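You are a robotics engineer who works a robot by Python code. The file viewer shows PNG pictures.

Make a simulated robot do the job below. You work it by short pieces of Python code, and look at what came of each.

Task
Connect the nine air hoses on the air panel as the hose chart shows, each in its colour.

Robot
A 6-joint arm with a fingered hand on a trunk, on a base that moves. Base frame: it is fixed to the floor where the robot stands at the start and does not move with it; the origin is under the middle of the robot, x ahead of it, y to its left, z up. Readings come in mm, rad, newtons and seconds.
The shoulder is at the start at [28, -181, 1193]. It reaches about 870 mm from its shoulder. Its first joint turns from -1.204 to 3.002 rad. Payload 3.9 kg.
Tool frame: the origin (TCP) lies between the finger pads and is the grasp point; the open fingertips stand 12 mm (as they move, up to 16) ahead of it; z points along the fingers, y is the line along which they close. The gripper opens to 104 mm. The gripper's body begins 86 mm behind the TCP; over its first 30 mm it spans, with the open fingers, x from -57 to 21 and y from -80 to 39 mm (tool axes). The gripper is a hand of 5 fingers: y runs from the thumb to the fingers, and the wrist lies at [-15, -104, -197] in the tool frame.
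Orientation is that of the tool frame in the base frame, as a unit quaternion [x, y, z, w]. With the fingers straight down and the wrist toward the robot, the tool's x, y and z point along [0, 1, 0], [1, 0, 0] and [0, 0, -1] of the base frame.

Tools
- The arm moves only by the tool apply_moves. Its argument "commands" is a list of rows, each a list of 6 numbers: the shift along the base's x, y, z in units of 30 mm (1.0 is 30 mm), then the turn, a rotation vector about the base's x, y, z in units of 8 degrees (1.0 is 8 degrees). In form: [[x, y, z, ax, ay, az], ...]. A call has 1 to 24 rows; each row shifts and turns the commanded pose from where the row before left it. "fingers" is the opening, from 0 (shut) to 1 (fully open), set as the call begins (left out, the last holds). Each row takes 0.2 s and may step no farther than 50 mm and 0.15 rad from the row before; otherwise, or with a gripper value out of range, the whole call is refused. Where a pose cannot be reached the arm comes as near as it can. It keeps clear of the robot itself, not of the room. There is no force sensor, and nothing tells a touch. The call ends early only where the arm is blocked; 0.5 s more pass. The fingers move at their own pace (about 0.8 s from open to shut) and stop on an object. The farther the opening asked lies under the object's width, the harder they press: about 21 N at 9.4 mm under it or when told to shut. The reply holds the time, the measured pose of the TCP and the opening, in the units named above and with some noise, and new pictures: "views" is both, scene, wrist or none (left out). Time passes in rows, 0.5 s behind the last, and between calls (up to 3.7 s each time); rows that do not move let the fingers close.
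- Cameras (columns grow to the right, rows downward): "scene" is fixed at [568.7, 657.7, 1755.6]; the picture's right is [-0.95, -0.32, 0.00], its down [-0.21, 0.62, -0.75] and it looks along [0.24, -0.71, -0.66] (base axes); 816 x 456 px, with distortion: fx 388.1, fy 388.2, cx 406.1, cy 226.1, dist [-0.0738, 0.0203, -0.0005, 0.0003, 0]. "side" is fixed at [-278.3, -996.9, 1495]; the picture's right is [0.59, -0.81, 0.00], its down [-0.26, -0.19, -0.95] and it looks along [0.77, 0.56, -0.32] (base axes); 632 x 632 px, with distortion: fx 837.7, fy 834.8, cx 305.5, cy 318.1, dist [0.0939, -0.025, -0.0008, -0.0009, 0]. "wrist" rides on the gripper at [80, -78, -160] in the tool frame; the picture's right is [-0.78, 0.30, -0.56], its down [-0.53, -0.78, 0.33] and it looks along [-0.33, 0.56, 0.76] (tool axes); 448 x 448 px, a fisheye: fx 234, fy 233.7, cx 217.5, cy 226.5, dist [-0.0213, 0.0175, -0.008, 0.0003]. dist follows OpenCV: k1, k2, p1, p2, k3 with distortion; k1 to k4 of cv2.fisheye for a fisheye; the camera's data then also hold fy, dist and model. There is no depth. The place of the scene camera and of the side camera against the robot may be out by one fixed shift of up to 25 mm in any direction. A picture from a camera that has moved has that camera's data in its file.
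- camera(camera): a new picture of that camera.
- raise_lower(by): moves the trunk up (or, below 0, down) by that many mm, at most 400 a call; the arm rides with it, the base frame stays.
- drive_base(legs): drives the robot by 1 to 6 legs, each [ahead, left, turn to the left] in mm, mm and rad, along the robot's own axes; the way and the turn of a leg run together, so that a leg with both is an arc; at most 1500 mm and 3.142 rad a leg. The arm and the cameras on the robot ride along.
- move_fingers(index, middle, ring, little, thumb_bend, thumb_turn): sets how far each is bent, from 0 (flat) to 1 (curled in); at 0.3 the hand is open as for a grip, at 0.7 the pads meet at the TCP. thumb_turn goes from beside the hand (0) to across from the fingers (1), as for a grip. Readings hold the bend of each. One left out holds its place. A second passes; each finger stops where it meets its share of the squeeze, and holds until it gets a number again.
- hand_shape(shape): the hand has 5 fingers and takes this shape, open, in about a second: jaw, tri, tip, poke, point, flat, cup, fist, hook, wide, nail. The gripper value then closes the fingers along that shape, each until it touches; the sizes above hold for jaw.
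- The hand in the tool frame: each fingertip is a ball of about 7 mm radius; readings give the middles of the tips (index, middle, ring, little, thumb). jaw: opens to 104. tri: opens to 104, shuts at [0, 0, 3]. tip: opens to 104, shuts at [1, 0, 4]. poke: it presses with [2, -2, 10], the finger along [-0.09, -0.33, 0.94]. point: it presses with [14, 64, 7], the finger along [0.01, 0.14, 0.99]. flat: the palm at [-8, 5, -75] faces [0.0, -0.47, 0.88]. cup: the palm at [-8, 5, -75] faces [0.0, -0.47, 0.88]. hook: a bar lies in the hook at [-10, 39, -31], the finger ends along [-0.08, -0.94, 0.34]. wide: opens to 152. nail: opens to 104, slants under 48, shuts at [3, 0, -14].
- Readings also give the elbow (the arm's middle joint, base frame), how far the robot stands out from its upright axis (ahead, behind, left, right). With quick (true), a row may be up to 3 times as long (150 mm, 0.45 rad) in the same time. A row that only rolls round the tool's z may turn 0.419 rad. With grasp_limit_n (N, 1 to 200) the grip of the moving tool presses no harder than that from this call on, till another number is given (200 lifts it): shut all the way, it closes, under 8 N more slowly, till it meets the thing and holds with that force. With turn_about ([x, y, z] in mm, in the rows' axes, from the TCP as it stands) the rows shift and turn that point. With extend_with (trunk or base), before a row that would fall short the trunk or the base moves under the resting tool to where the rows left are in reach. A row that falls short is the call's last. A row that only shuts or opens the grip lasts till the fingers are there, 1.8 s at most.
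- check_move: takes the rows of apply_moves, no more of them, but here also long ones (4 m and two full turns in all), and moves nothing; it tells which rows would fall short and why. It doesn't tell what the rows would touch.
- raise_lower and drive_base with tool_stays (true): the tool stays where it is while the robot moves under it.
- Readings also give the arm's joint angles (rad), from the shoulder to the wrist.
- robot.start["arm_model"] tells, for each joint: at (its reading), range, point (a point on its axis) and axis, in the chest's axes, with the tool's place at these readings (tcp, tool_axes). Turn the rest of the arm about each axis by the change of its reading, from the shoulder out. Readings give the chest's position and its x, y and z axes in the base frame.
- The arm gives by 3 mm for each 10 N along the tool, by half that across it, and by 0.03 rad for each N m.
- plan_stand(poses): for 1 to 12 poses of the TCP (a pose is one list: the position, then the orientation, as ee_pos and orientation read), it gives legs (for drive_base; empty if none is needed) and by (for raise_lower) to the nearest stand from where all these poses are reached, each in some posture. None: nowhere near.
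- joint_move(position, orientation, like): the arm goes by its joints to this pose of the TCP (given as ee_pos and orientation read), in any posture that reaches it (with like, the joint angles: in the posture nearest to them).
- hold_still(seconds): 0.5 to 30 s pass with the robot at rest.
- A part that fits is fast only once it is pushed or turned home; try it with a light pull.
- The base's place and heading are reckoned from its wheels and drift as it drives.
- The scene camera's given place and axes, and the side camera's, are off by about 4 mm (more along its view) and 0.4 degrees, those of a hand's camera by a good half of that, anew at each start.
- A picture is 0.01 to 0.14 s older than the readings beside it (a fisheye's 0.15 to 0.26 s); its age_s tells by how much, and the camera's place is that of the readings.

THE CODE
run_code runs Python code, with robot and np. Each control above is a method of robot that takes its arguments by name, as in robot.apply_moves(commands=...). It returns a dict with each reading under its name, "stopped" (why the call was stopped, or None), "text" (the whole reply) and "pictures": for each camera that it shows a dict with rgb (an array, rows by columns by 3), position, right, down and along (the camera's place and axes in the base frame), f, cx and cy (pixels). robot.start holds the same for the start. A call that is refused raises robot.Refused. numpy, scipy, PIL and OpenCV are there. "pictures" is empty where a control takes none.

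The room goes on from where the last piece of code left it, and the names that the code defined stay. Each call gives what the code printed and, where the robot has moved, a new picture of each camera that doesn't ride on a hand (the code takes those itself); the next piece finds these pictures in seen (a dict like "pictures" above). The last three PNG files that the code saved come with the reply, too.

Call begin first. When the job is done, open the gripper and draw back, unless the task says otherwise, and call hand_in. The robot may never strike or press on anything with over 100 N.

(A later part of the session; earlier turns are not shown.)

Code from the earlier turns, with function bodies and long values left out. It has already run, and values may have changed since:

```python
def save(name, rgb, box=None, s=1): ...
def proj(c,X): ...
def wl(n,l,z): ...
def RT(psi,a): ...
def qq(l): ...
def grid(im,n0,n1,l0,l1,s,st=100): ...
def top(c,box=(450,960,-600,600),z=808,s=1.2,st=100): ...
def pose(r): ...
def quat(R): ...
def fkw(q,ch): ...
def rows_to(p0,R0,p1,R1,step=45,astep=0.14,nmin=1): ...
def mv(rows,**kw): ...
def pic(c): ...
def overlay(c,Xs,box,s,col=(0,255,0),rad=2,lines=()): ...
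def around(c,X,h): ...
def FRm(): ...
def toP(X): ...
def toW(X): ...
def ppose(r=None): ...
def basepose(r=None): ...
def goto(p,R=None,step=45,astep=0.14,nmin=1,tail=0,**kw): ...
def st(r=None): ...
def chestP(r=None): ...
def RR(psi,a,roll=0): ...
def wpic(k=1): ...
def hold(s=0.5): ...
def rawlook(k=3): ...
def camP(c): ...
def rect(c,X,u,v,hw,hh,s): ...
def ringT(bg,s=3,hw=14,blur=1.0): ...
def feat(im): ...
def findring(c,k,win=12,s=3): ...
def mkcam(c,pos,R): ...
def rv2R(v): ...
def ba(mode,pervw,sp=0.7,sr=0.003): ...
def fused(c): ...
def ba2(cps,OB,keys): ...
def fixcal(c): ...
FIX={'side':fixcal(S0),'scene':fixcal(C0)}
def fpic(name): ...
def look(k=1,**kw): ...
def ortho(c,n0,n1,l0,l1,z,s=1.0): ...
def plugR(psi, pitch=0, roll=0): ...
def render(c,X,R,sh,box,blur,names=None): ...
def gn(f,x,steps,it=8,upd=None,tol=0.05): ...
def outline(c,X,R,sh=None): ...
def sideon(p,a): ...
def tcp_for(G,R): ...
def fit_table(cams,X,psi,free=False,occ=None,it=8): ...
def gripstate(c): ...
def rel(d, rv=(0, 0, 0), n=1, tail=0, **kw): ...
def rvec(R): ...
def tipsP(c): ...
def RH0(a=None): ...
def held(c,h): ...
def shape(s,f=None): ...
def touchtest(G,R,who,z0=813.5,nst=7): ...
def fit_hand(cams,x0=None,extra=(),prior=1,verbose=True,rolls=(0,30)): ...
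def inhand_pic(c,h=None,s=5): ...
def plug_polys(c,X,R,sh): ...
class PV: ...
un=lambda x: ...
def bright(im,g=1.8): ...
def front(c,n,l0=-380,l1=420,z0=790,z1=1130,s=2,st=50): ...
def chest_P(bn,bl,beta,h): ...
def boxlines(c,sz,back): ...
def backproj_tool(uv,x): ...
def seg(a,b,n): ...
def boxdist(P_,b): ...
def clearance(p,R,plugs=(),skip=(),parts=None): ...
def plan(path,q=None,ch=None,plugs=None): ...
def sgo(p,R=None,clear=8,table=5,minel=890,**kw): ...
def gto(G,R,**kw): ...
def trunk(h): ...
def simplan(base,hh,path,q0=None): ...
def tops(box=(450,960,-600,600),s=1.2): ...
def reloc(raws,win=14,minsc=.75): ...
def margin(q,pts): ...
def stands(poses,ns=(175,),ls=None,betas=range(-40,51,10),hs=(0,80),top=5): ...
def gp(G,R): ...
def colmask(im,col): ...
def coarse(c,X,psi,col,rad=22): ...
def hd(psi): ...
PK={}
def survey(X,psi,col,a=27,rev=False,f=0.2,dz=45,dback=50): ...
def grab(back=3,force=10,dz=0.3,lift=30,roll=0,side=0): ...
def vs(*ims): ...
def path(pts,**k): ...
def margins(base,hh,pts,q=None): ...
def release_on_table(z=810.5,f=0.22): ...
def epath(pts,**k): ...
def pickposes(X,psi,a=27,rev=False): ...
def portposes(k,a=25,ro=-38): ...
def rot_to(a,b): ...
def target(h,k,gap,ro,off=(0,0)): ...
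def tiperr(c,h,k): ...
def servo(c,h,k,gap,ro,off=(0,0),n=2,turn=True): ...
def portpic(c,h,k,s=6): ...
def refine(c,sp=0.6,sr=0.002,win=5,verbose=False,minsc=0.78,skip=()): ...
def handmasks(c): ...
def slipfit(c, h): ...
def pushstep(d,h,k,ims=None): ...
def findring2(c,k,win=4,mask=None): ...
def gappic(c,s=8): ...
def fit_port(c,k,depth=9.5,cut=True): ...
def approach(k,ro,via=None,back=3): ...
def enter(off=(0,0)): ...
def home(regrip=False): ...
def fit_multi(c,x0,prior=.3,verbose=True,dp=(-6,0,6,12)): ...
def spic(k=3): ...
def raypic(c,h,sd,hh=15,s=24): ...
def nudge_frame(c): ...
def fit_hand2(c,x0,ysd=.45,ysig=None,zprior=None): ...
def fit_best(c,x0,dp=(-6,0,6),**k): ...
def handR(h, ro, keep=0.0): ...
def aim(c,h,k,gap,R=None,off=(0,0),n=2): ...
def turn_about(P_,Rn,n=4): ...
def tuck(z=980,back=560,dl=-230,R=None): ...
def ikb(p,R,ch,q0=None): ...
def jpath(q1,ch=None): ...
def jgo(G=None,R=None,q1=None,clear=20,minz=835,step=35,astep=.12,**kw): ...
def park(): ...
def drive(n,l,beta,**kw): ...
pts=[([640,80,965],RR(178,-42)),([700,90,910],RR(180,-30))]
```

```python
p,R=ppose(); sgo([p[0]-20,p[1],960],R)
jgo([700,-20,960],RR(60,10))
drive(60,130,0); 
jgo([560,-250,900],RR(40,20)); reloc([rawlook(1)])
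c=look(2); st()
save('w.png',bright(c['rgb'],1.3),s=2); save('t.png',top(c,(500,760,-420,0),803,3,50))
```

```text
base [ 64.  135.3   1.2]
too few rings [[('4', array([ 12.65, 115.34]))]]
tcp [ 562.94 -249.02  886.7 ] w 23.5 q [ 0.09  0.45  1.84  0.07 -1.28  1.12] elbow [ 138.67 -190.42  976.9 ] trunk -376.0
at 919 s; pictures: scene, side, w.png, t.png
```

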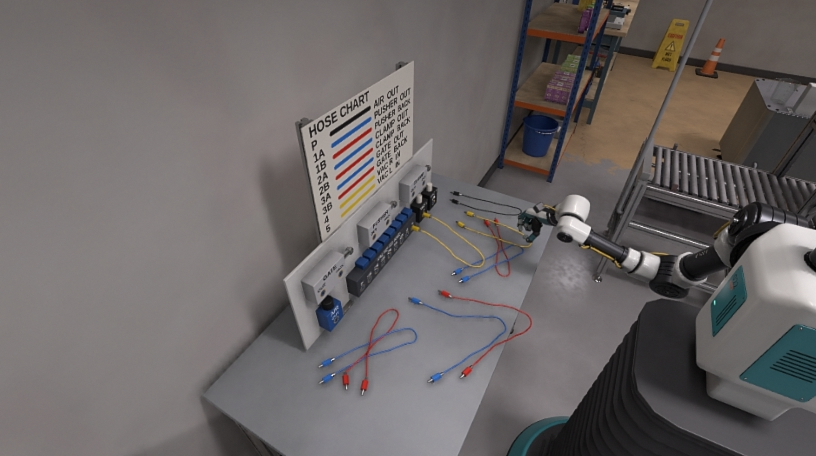

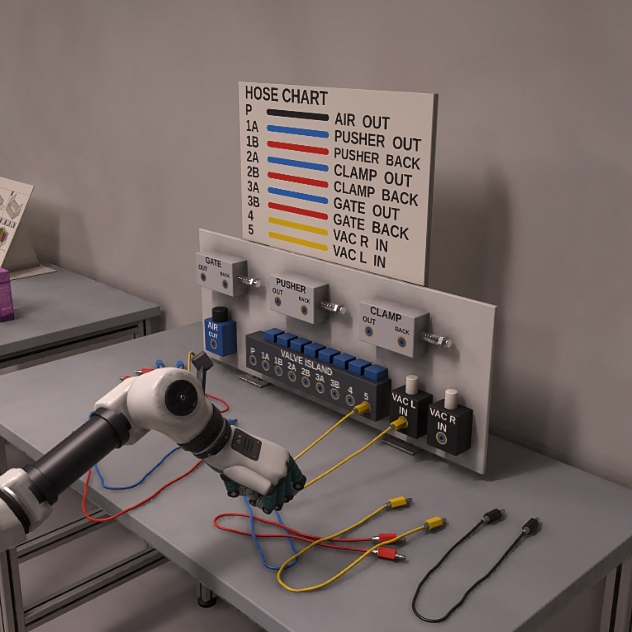

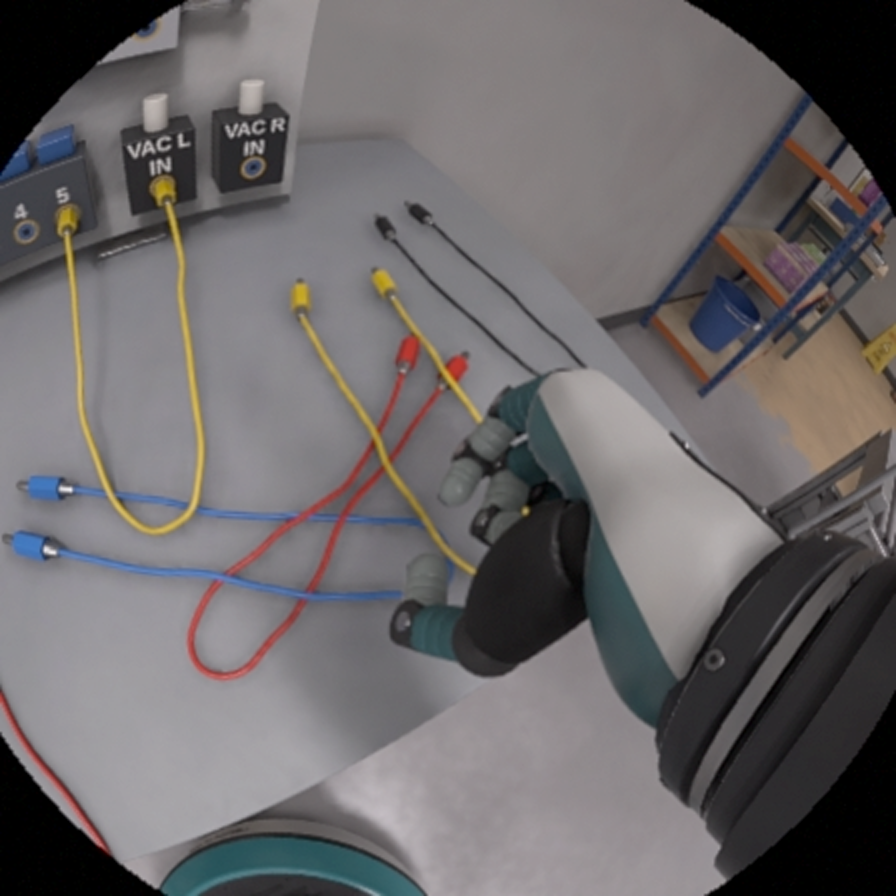

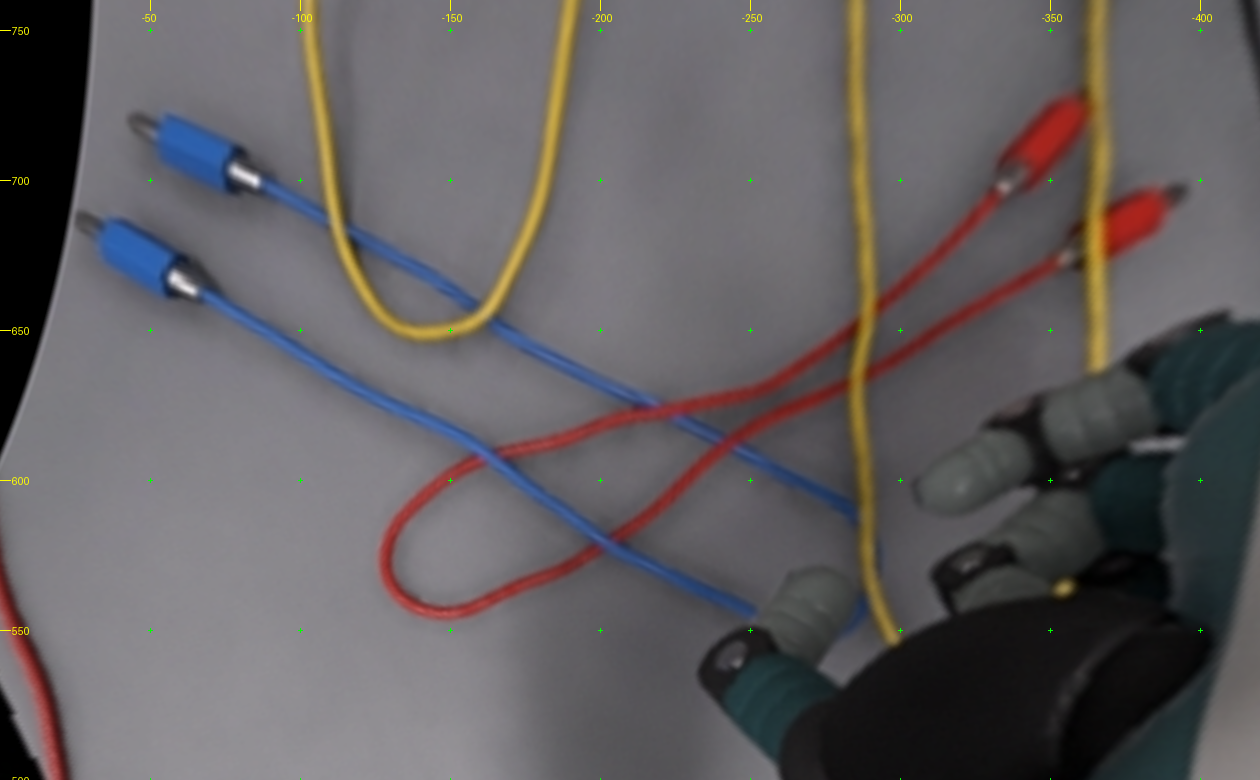

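```python
pts=[([640,-105,855],RR(60,22)),([668,-60,807],RR(60,22)),([650,-80,880],RR(55,30)),([610,-130,1000],RR(45,55)),([580,-160,1150],RR(30,75)),([570,-170,1300],RR(20,85)),([570,-160,1420],RR(20,85))]
for b in [(64,135,1),(20,200,0),(20,280,0),(60,280,0),(0,150,10),(-20,200,5),(60,350,-5)]:
    print(b,margins(b,78,pts))
```

```text
(64, 135, 1) ['0.8[0.3, 0.1, 1.6, -0.0, -1.1, 0.7]', '0.4[0.4, -0.1, 1.3, -0.1, -0.9, 0.7]', '0.6[0.3, 0.0, 1.6, -0.0, -1.1, 0.8]', '1.8[0.1, 0.3, 2.0, 0.2, -1.0, 1.3]', '0.7[0.1, 0.4, 2.3, -0.0, -1.1, 1.8]', '0.4[0.5, 0.2, 2.4, -0.2, -1.4, 1.8]', '0.9[1.0, 0.1, 2.3, -0.2, -1.7, 1.6]']
(20, 200, 0) ['1.3[0.5, 0.2, 1.3, 0.2, -1.0, 0.6]', '0.9[0.6, 0.1, 1.0, 0.0, -0.8, 0.6]', '1.2[0.5, 0.1, 1.4, 0.1, -1.0, 0.8]', '2.2[0.2, 0.4, 1.8, 0.4, -0.9, 1.3]', '1.9[0.2, 0.6, 2.1, 0.1, -0.9, 1.9]', '1.4[0.5, 0.5, 2.2, 0.0, -1.2, 2.0]', '1.8[1.0, 0.4, 2.1, 0.0, -1.5, 1.8]']
(20, 280, 0) ['2.0[0.5, 0.3, 1.2, 0.4, -1.0, 0.5]', '1.4[0.6, 0.2, 0.9, 0.2, -0.8, 0.5]', '1.9[0.5, 0.3, 1.3, 0.3, -1.0, 0.7]', '1.7[0.2, 0.7, 1.7, 0.6, -0.8, 1.2]', '0.7[0.1, 1.0, 1.9, 0.2, -0.6, 2.2]', '0.3[0.3, 1.1, 2.0, 0.2, -0.9, 2.4]', '1.4[0.8, 0.8, 2.0, 0.3, -1.3, 2.0]']
(60, 280, 0) ['2.2[0.4, 0.4, 1.4, 0.4, -1.0, 0.6]', '1.6[0.5, 0.2, 1.2, 0.2, -0.9, 0.6]', '2.1[0.3, 0.4, 1.5, 0.4, -1.0, 0.8]', '1.4[0.1, 0.8, 1.8, 0.6, -0.7, 1.4]', 'X', 'X', '-1.2[0.4, 1.4, 2.1, 0.5, -1.0, 2.6]']
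(0, 150, 10) ['1.7[0.4, 0.3, 1.4, 0.1, -1.0, 0.8]', '1.2[0.5, 0.1, 1.1, -0.0, -0.8, 0.8]', '1.6[0.4, 0.2, 1.5, 0.1, -1.0, 1.0]', '2.0[0.1, 0.6, 1.9, 0.2, -0.8, 1.6]', '1.1[-0.0, 0.9, 2.1, -0.1, -0.9, 2.4]', '1.0[0.3, 0.8, 2.3, -0.1, -1.3, 2.3]', '1.4[0.9, 0.5, 2.2, -0.0, -1.6, 1.9]']
(-20, 200, 5) ['1.6[0.5, 0.3, 1.2, 0.2, -1.0, 0.7]', '1.2[0.7, 0.1, 0.8, 0.1, -0.7, 0.7]', '1.5[0.5, 0.2, 1.3, 0.2, -0.9, 0.8]', '2.0[0.3, 0.5, 1.7, 0.4, -0.8, 1.3]', '1.7[0.2, 0.7, 2.0, 0.1, -0.8, 2.1]', '1.8[0.5, 0.7, 2.1, 0.0, -1.2, 2.1]', '2.2[0.9, 0.5, 2.0, 0.1, -1.5, 1.8]']
(60, 350, -5) ['2.2[0.6, 0.4, 1.1, 0.5, -1.0, 0.4]', '1.7[0.6, 0.3, 0.9, 0.4, -0.8, 0.3]', '2.1[0.5, 0.4, 1.2, 0.5, -1.0, 0.5]', '1.6[0.3, 0.7, 1.6, 0.9, -0.7, 1.0]', '0.2[0.0, 1.1, 1.8, 0.4, -0.4, 2.2]', 'X', '-2.5[0.1, 1.8, 1.9, 0.4, -0.5, 3.0]']
at 919 s; pictures: none, as the robot has not moved
```

```python
sgo([570,-200,940],ppose()[1]); drive(0,215,3)
jgo([650,-60,930],RR(55,22)); reloc([rawlook(1)])
im=survey([672,-55],60,'blue',a=22); save('a.png',im); st()
```

```text
base [  3.5 215.    3.2]
reloc [ -6.21 -11.47] -0.61 [7] maxres 0.08
reloc [-0.73  0.53] -0.18 [12] maxres 0.17
plug [664.58 -61.08 806.9 ] 58.5 score 1.0 rms [4.2] | free [664.77 -61.17 806.47] 58.3 [-0.46 -3.84] rings 9
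tcp [649.15 -95.21 835.7 ] w 20.8 q [ 0.55  0.22  1.14  0.18 -0.95  0.6 ] elbow [ 215.04  -36.21 1007.7 ] trunk -376.0
at 926 s; pictures: scene, side, a.png
```

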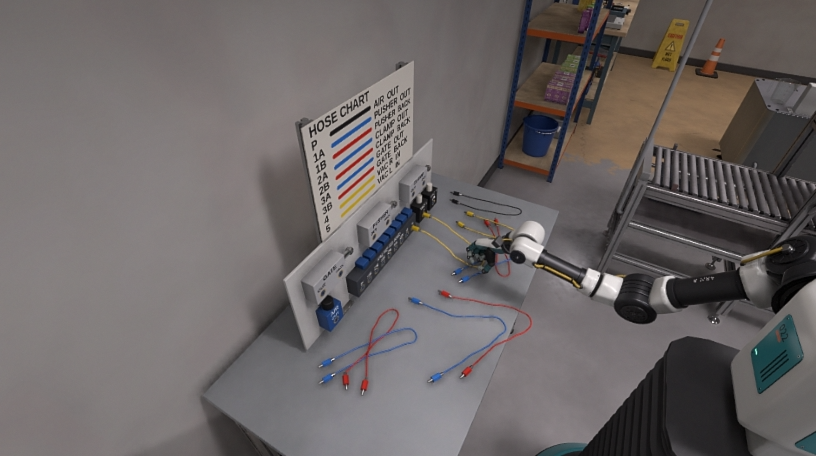

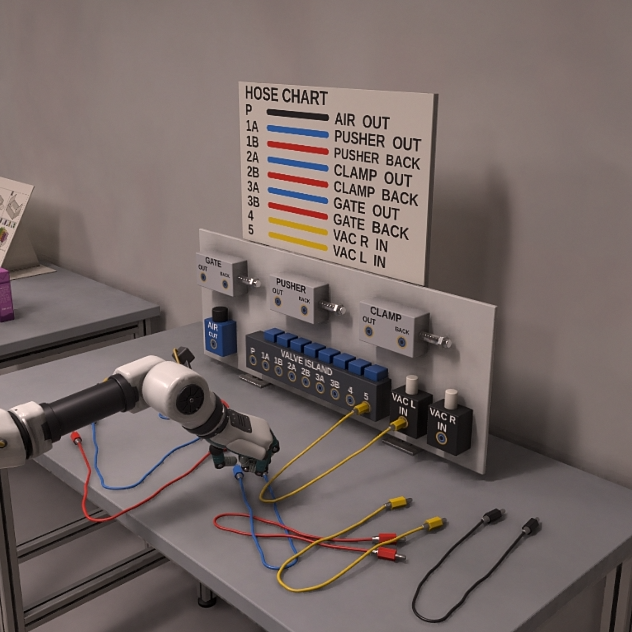

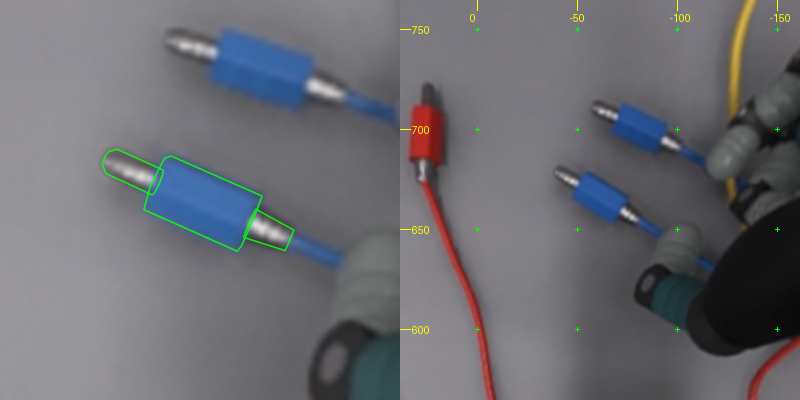

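```python
PK['a']=15
im=grab(back=2,force=10); save('a.png',im); st()
ok=path([([645,-80,880],RR(55,25)),([600,-120,1000],RR(45,50)),([570,-140,1130],RR(30,70))],step=12); st()
save('t.png',tops((450,960,-500,200),1.0))
```

```text
tips before [[  0.33 -19.3    9.43]
 [ -1.58  16.22   9.36]] after [ -2.6  -13.23   0.3   -3.42  12.08   1.86] w 11.4
width 10.9
tcp [664.73 -62.57 818.6 ] w 10.9 q [ 0.63  0.1   0.97 -0.09 -0.91  0.67] elbow [ 234.29    9.07 1021.4 ] trunk -376.0
tcp [ 576.51 -134.48 1125.1 ] w 11.0 q [ 0.17  0.63  2.06  0.12 -0.95  1.9 ] elbow [  97.07 -159.92 1013.1 ] trunk -376.0
at 943 s; pictures: scene, side, a.png, t.png
```

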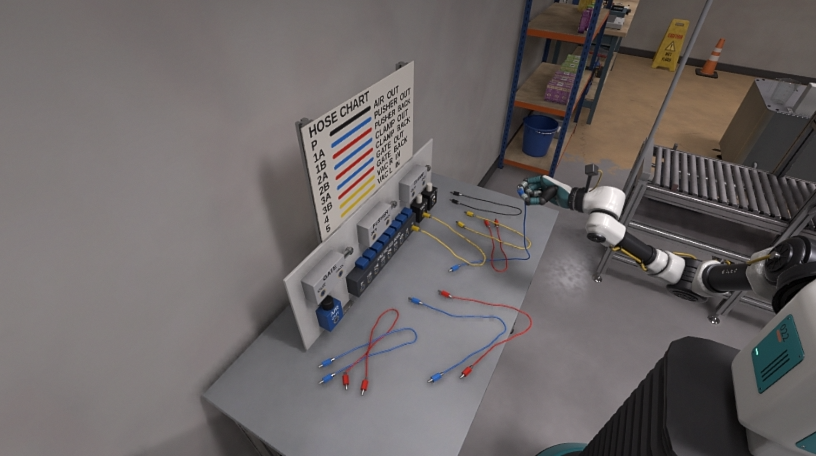

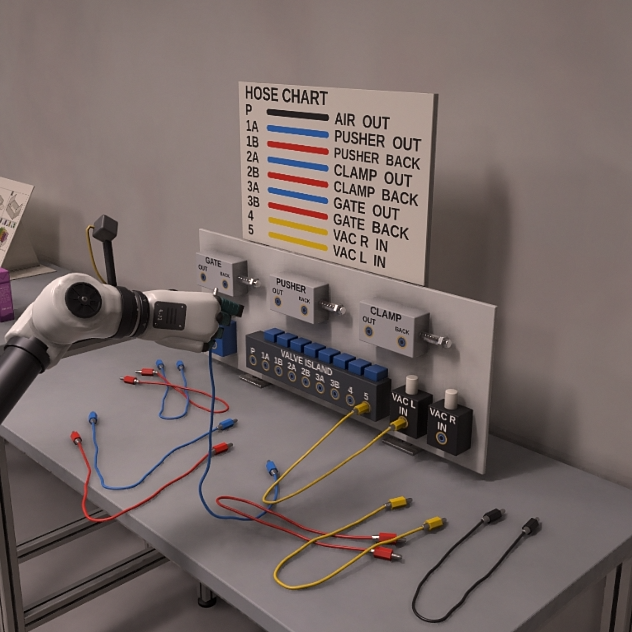

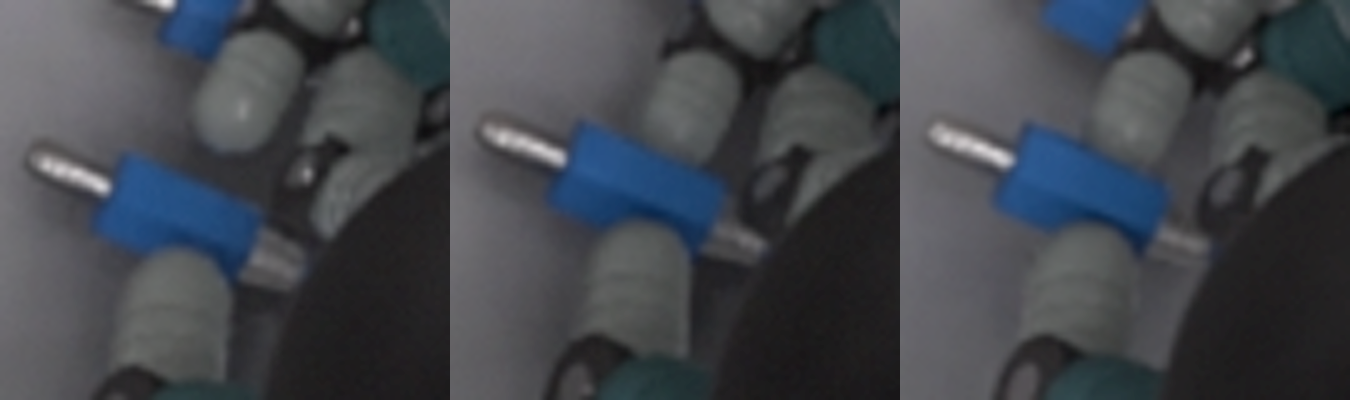

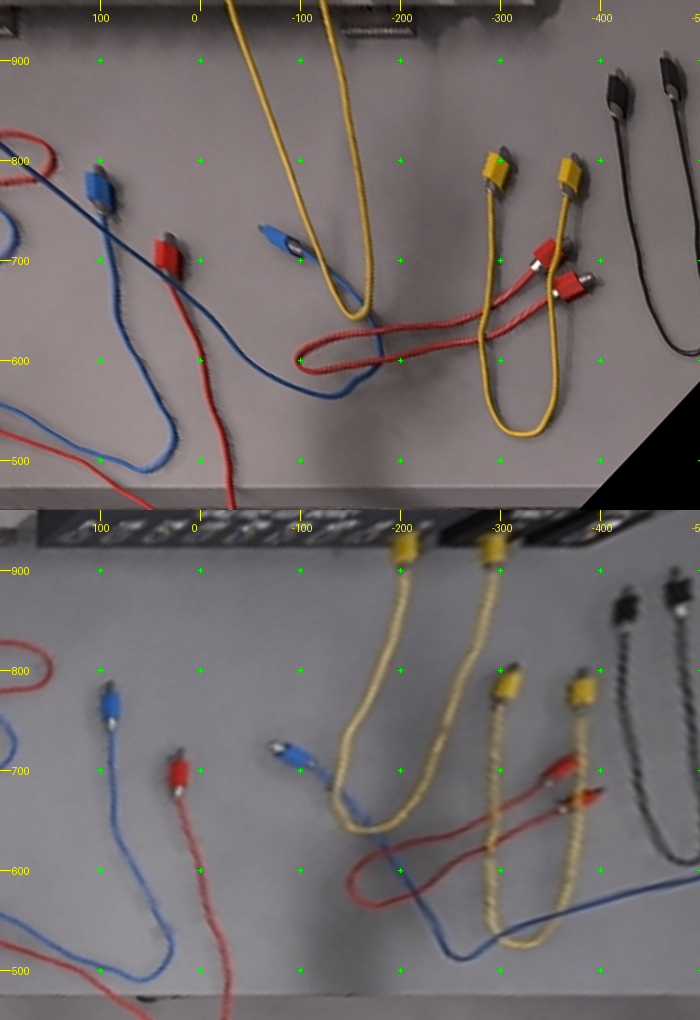

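```python
pts=[([575,10,1170],RR(30,72)),([580,0,1270],RR(25,78))]
print(margins(basepose(),78,pts))
ok=path(pts,step=10); st()
save('t.png',tops((450,960,-500,200),1.0))
```

```text
['0.0[0.4, -0.1, 2.1, -0.3, -1.2, 1.4]', '-0.1[0.6, -0.2, 2.1, -0.4, -1.3, 1.5]']
tcp [ 591.72    5.74 1265.4 ] w 11.0 q [ 0.65 -0.17  2.11 -0.38 -1.33  1.47] elbow [ 236.25   94.33 1028.9 ] trunk -376.0
at 950 s; pictures: scene, side, t.png
```

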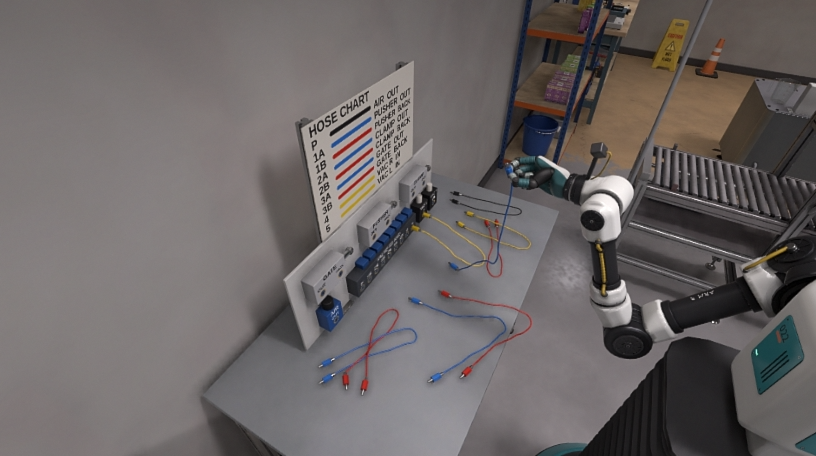

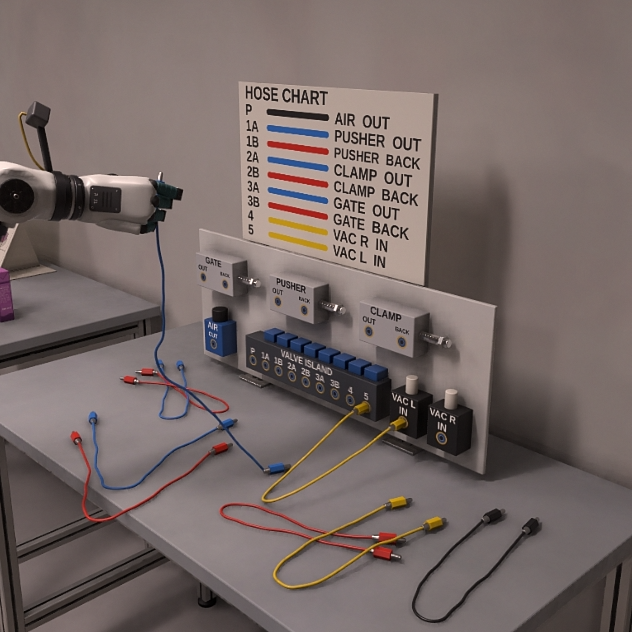

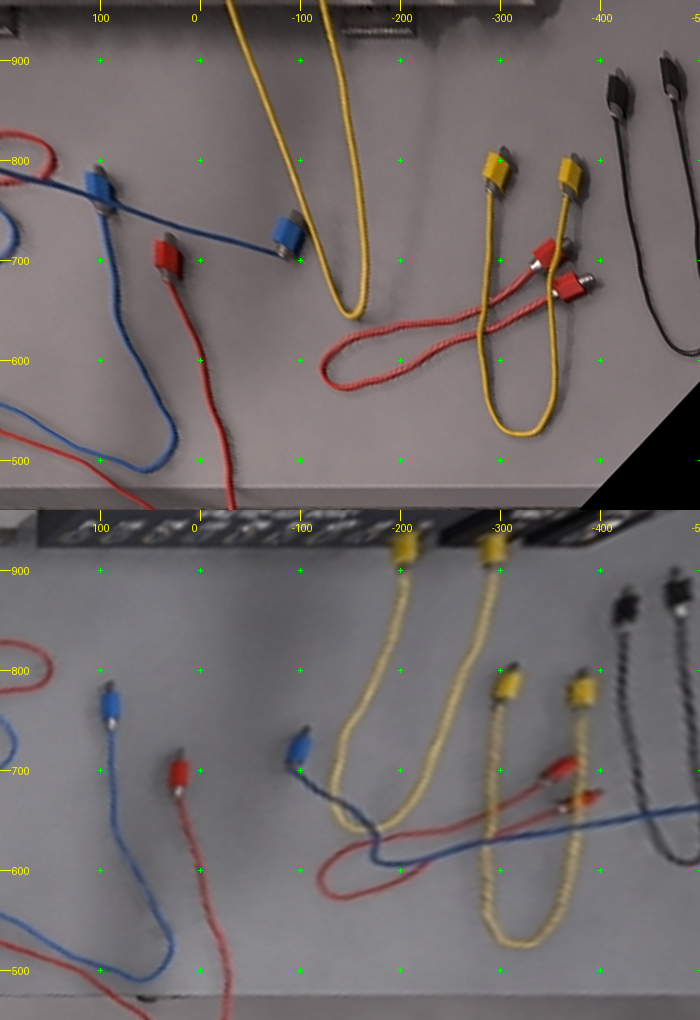

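```python
pts=[([660,-70,1320],RR(20,80)),([670,-75,1425],RR(20,80))]
print(margins(basepose(),78,pts))
ok=path(pts,step=10); st()
def onz(c,u,z):
    from scipy.optimize import least_squares
    s=least_squares(lambda x:proj(c,np.array([x[0],x[1],z]))[0]-u,[700,500]); return s.x
c=FIX['side']
for u in [(160,307),(0,347),(50,267),(0,375),(195,323)]: print(u,onz(c,np.array(u),800).round())
c=FIX['scene']
for u in [(203,396),(240,455)]: print(u,onz(c,np.array(u),800).round())
pts=[([790,490,1425],RR(20,80)),([790,490,1350],RR(20,80)),([640,495,1250],RR(20,80)),([500,505,1170],RR(20,75)),([520,540,1040],RR(15,55)),([640,555,930],RR(8,30)),([740,560,812],RR(0,15))]
for b in [(20,900,0),(0,800,15),(-30,750,20),(-30,850,10),(-60,850,10),(0,700,25),(-60,780,20)]:
    print(b,margins(b,78,pts))
```

```text
['0.9[0.9, 0.1, 1.8, -0.3, -1.2, 1.7]', '0.9[1.2, 0.1, 1.6, -0.3, -1.4, 1.6]']
tcp [ 683.31  -70.55 1420.9 ] w 10.9 q [ 1.17  0.07  1.6  -0.27 -1.35  1.59] elbow [ 335.72   18.78 1165.6 ] trunk -376.0
(160, 307) [1085.  781.]
(0, 347) [650. 779.]
(50, 267) [1069. 1348.]
(0, 375) [577. 618.]
(195, 323) [1074.  611.]
(203, 396) [1088.  620.]
(240, 455) [902. 672.]
(20, 900, 0) ['1.6[1.4, 0.2, 0.9, -0.1, -0.9, 1.6]', '1.6[1.2, 0.3, 1.0, -0.1, -0.8, 1.6]', '2.6[0.6, 0.5, 1.9, 0.0, -1.0, 1.9]', 'X', '1.6[0.1, 0.3, 2.1, -0.3, -1.2, 1.8]', '0.8[0.5, 0.0, 1.3, -0.6, -1.3, 1.6]', 'X']
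(0, 800, 15) ['2.2[1.3, 0.4, 1.2, -0.2, -1.1, 1.7]', '2.3[1.1, 0.4, 1.3, -0.2, -1.0, 1.8]', '1.6[0.4, 0.7, 2.1, -0.1, -1.2, 2.3]', 'X', '1.0[-0.1, 0.3, 2.2, -0.5, -1.4, 2.0]', '1.1[0.4, 0.1, 1.5, -0.6, -1.5, 1.8]', 'X']
(-30, 750, 20) ['2.2[1.3, 0.4, 1.1, -0.3, -1.1, 1.8]', '2.3[1.1, 0.4, 1.3, -0.3, -1.0, 1.9]', '2.0[0.4, 0.6, 2.0, -0.2, -1.3, 2.2]', 'X', '1.4[0.0, 0.2, 2.2, -0.6, -1.4, 1.9]', '1.1[0.5, 0.1, 1.4, -0.6, -1.5, 1.9]', 'X']
(-30, 850, 10) ['1.7[1.5, 0.3, 0.8, -0.2, -0.9, 1.7]', '1.9[1.2, 0.4, 1.0, -0.2, -0.8, 1.7]', '2.1[0.5, 0.6, 1.8, -0.1, -1.1, 2.0]', 'X', '1.7[0.1, 0.4, 2.1, -0.3, -1.3, 1.9]', '1.2[0.6, 0.1, 1.2, -0.5, -1.3, 1.8]', 'X']
(-60, 850, 10) ['0.6[1.6, 0.3, 0.5, -0.3, -0.6, 1.7]', '1.3[1.4, 0.3, 0.7, -0.2, -0.6, 1.7]', '2.4[0.6, 0.5, 1.7, -0.1, -1.0, 2.0]', 'X', '2.0[0.2, 0.4, 2.0, -0.3, -1.3, 1.9]', '1.2[0.7, 0.1, 1.1, -0.6, -1.2, 1.8]', 'X']
(0, 700, 25) ['2.4[1.2, 0.4, 1.4, -0.3, -1.2, 1.8]', '2.5[1.0, 0.5, 1.5, -0.3, -1.2, 1.9]', '1.4[0.3, 0.7, 2.2, -0.3, -1.4, 2.3]', 'X', '0.7[-0.0, 0.0, 2.3, -0.8, -1.4, 1.9]', '1.0[0.4, 0.1, 1.5, -0.7, -1.6, 1.9]', 'X']
(-60, 780, 20) ['1.9[1.4, 0.4, 0.9, -0.3, -0.9, 1.8]', '2.1[1.2, 0.5, 1.0, -0.3, -0.9, 1.9]', '1.7[0.4, 0.7, 1.9, -0.2, -1.1, 2.2]', 'X', '1.7[0.0, 0.4, 2.1, -0.4, -1.4, 2.1]', '1.4[0.6, 0.2, 1.2, -0.5, -1.4, 1.9]', 'X']
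at 955 s; pictures: scene, side
```

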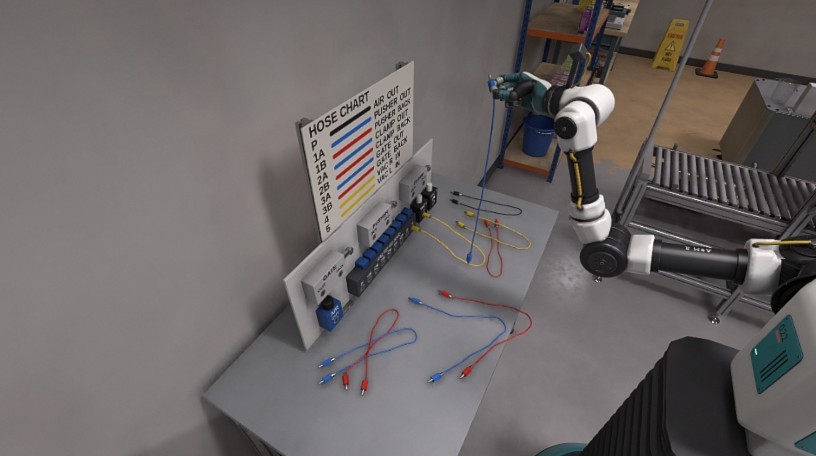

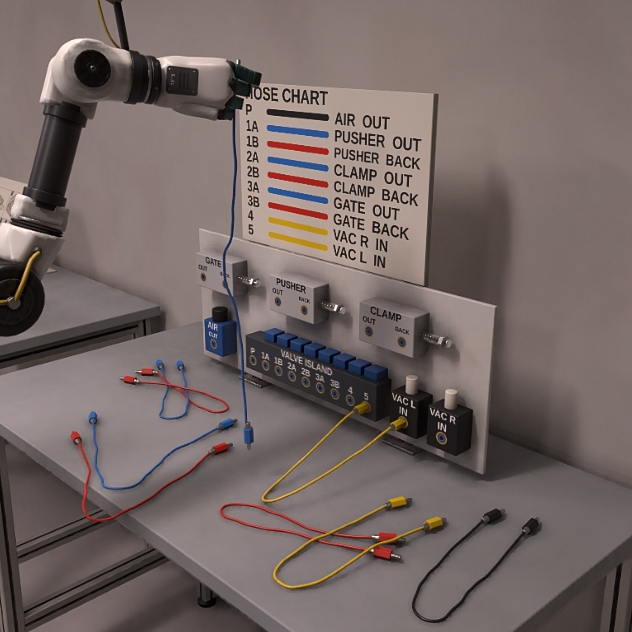

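```python
drive(10,800,6); st()
pts=[([800,490,1425],RR(20,80))]
print(margins(basepose(),78,pts)); path(pts,step=8); hold(4)
pts=[([805,490,1350],RR(20,80)),([740,490,1290],RR(20,80)),([690,490,1230],RR(20,78)),([660,490,1180],RR(20,75))]
print(margins(basepose(),78,pts)); path(pts,step=10); st()
bn,bl,b=basepose(); drive(bn-160,bl,b); st()
save('t.png',tops((400,960,100,700),1.0))
```

```text
base [ 11.6 785.6   5.2]
base [ 16.2 798.9   6. ]
tcp [ 715.88  560.75 1420.3 ] w 10.5 q [ 1.17  0.08  1.61 -0.27 -1.35  1.59] elbow [ 361.94  625.69 1165.1 ] trunk -376.0
['1.3[1.4, 0.2, 1.1, -0.3, -1.0, 1.7]']
['1.4[1.2, 0.2, 1.2, -0.3, -0.9, 1.8]', '1.5[0.9, 0.2, 1.6, -0.2, -1.0, 1.8]', '1.7[0.6, 0.3, 1.8, -0.2, -1.1, 1.8]', '1.8[0.5, 0.3, 1.9, -0.2, -1.1, 1.9]']
tcp [ 672.79  492.86 1175.5 ] w 9.6 q [ 0.48  0.29  1.87 -0.25 -1.07  1.85] elbow [ 227.32  543.07 1001.7 ] trunk -376.0
base [-143.4  799.1    5.7]
tcp [ 513.87  490.02 1175.3 ] w 9.5 q [ 0.49  0.29  1.87 -0.25 -1.07  1.85] elbow [  72.06  538.89 1001.5 ] trunk -376.0
at 984 s; pictures: scene, side, t.png
```

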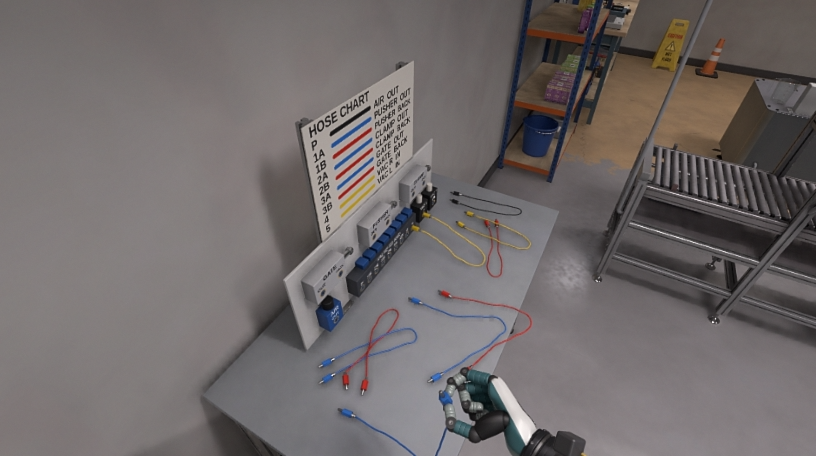

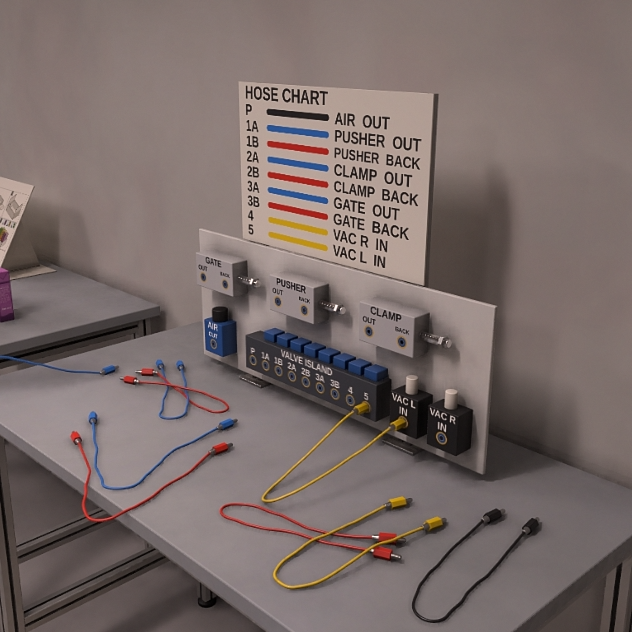

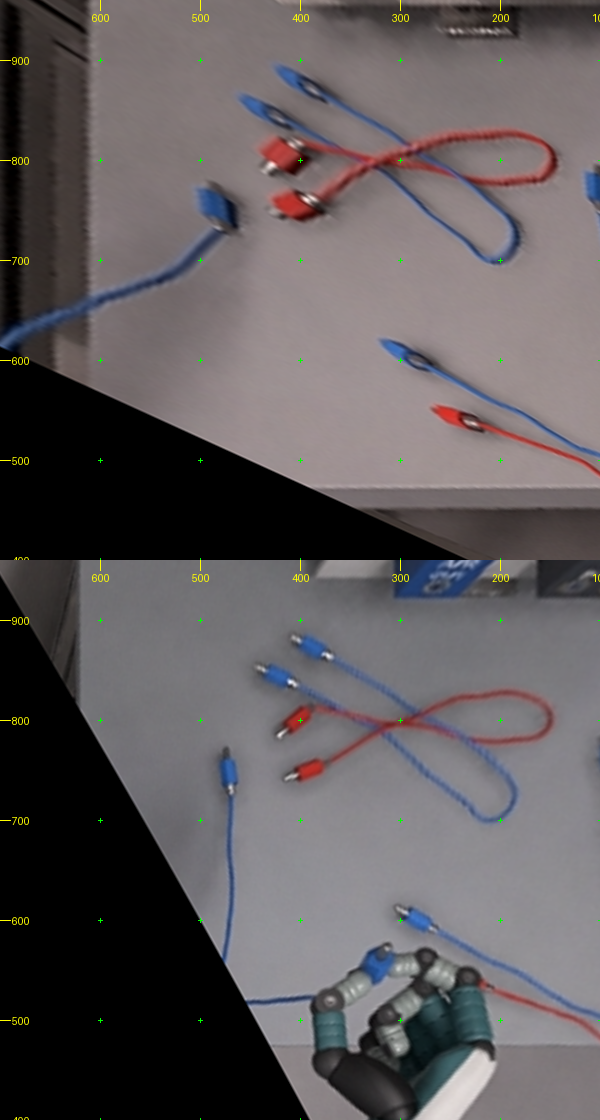

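```python
pts=[([505,520,1090],RR(18,65)),([540,540,1020],RR(14,52))]
print(margins(basepose(),78,pts)); path(pts,step=12); st()
for b in [(0,850,10),(20,880,8),(40,900,8),(60,880,10),(40,850,14)]:
    print(b,margins(b,78,[([540,540,1020],RR(14,52)),([620,550,950],RR(10,35)),([700,555,870],RR(5,22)),([735,558,812],RR(3,15))]))
```

```text
['1.1[0.4, 0.1, 1.8, -0.4, -1.0, 1.8]', '0.7[0.5, 0.0, 1.4, -0.6, -1.1, 1.8]']
tcp [ 551.54  541.66 1009.4 ] w 8.3 q [ 0.54  0.02  1.44 -0.59 -1.07  1.78] elbow [  80.62  629.15 1002.6 ] trunk -376.0
(0, 850, 10) ['1.8[0.0, 0.4, 2.1, -0.4, -1.3, 1.9]', '1.3[0.4, 0.2, 1.6, -0.5, -1.4, 1.7]', '1.1[0.8, 0.1, 0.7, -0.6, -1.2, 1.9]', 'X']
(20, 880, 8) ['1.6[-0.0, 0.5, 2.1, -0.3, -1.3, 2.0]', '1.5[0.3, 0.2, 1.6, -0.4, -1.4, 1.7]', '1.1[0.7, 0.1, 0.8, -0.6, -1.2, 1.8]', 'X']
(40, 900, 8) ['1.3[-0.2, 0.7, 2.2, -0.2, -1.3, 2.2]', '1.8[0.3, 0.3, 1.7, -0.4, -1.4, 1.7]', '1.3[0.6, 0.2, 1.0, -0.5, -1.2, 1.8]', 'X']
(60, 880, 10) ['0.9[-0.3, 0.7, 2.3, -0.3, -1.3, 2.3]', '1.8[0.2, 0.3, 1.8, -0.4, -1.4, 1.8]', '1.3[0.5, 0.2, 1.1, -0.5, -1.3, 1.8]', '0.6[0.8, 0.1, 0.5, -0.6, -1.1, 1.9]']
(40, 850, 14) ['0.9[-0.2, 0.6, 2.3, -0.3, -1.4, 2.2]', '1.8[0.2, 0.3, 1.8, -0.4, -1.5, 1.8]', '1.4[0.5, 0.2, 1.1, -0.5, -1.4, 1.8]', '0.3[0.9, 0.2, 0.3, -0.6, -1.1, 2.0]']
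at 990 s; pictures: scene, side
```

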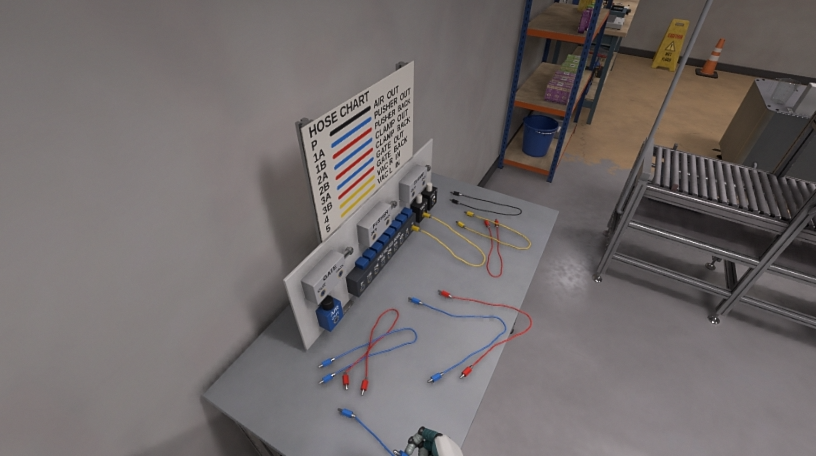

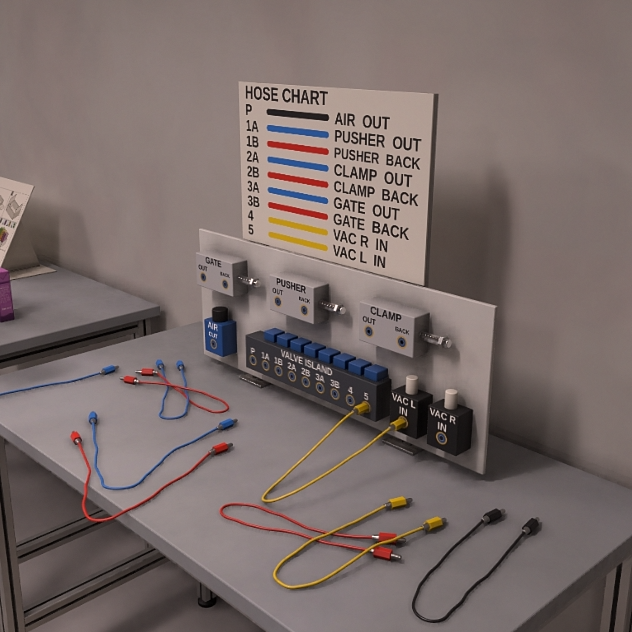

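```python
P2=[([620,550,950],RR(10,35)),([700,555,870],RR(5,22)),([735,558,812],RR(3,15))]
for b in [(30,880,10),(40,900,10),(40,860,14)]:
  for hh in (40,0,-40):
    print(b,hh,margins(b,hh,P2))
c=look(1); save('w.png',bright(c['rgb'],1.3),s=2)
```

```text
(30, 880, 10) 40 ['1.6[0.3, 0.3, 1.8, -0.4, -1.5, 1.7]', '1.3[0.7, 0.2, 1.1, -0.5, -1.4, 1.7]', '0.2[1.0, 0.2, 0.3, -0.6, -1.1, 1.9]']
(30, 880, 10) 0 ['0.5[0.4, 0.3, 1.9, -0.3, -1.6, 1.6]', '1.4[0.7, 0.2, 1.2, -0.5, -1.5, 1.7]', '1.1[0.9, 0.2, 0.6, -0.6, -1.3, 1.8]']
(30, 880, 10) -40 ['-0.5[0.5, 0.4, 2.0, -0.3, -1.8, 1.6]', '0.6[0.7, 0.2, 1.3, -0.5, -1.6, 1.6]', '1.3[0.9, 0.2, 0.9, -0.5, -1.5, 1.7]']
(40, 900, 10) 40 ['1.7[0.3, 0.4, 1.8, -0.3, -1.5, 1.7]', '1.5[0.6, 0.2, 1.1, -0.5, -1.4, 1.7]', '0.7[0.9, 0.2, 0.5, -0.6, -1.2, 1.8]']
(40, 900, 10) 0 ['0.7[0.3, 0.4, 1.9, -0.2, -1.6, 1.7]', '1.6[0.7, 0.2, 1.3, -0.4, -1.5, 1.6]', '1.4[0.9, 0.2, 0.7, -0.5, -1.3, 1.7]']
(40, 900, 10) -40 ['-0.3[0.4, 0.5, 2.0, -0.2, -1.8, 1.7]', '0.4[0.7, 0.3, 1.4, -0.4, -1.6, 1.6]', '1.4[0.9, 0.2, 0.9, -0.5, -1.5, 1.6]']
(40, 860, 14) 40 ['1.5[0.2, 0.4, 1.9, -0.3, -1.6, 1.8]', '1.5[0.6, 0.2, 1.2, -0.5, -1.5, 1.8]', '1.2[0.8, 0.2, 0.7, -0.5, -1.3, 1.9]']
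(40, 860, 14) 0 ['0.5[0.3, 0.4, 2.0, -0.3, -1.7, 1.7]', '1.4[0.6, 0.2, 1.3, -0.5, -1.6, 1.7]', '1.4[0.8, 0.2, 0.9, -0.5, -1.4, 1.8]']
(40, 860, 14) -40 ['-0.5[0.4, 0.5, 2.1, -0.2, -1.8, 1.7]', '0.1[0.7, 0.3, 1.5, -0.4, -1.7, 1.6]', '1.0[0.8, 0.2, 1.0, -0.5, -1.6, 1.7]']
at 990 s; pictures: scene, side, w.png
```

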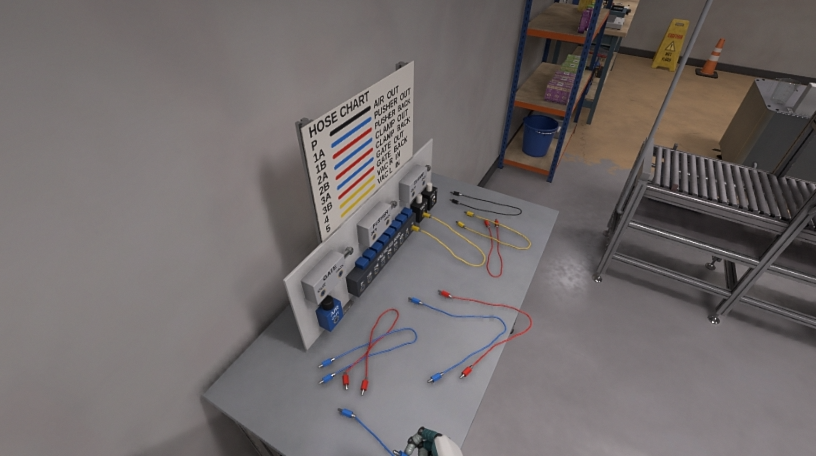

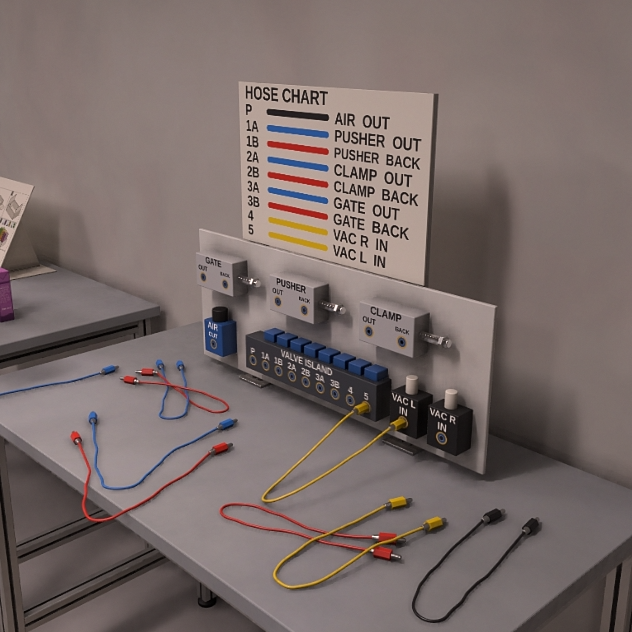

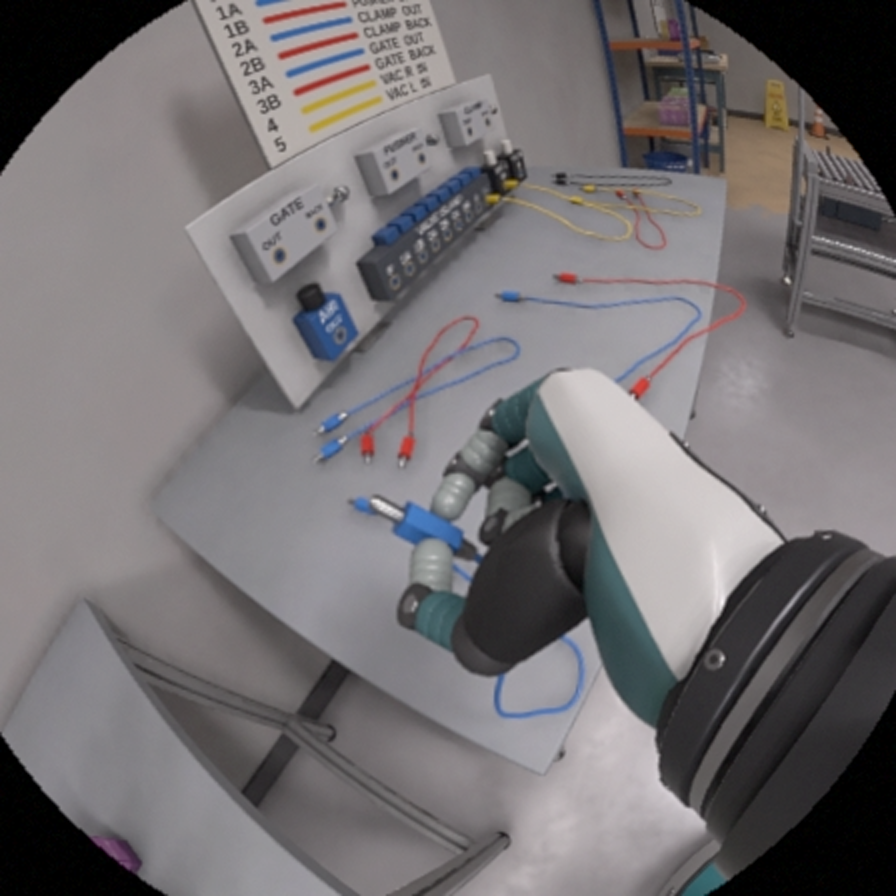

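```python
print('foot',onz(c,np.array([252,419]),0).round(),'own foot',onz(c,np.array([281,378]),0).round(),'edge',onz(c,np.array([170,446]),800).round(),'own corner',onz(c,np.array([272,387]),800).round())
gto([580,545,985],RR(12,43),step=12) if plan([gp([580,545,985],RR(12,43))]) else print('skip')
drive(40,870,13,tool_stays=True); gto([640,550,930],RR(9,32),step=12,astep=.06); trunk(20)
path([([700,555,870],RR(5,22)),([735,556,822],RR(3,15))],step=10,table=0); st()
release_on_table(811)
c=look(1); save('w.png',bright(c['rgb'],1.3),s=2)
```

```text
foot [516. 820.] own foot [500. 577.] edge [555. 786.] own corner [476. 610.]
base [ 47.8 867.8  12.9]
tcp [735.91 556.44 806.1 ] w 7.3 q [ 0.76  0.2   0.86 -0.52 -1.38  1.76] elbow [354.62 682.65 985.9 ] trunk -319.0
at 1012 s; pictures: scene, side, w.png
```

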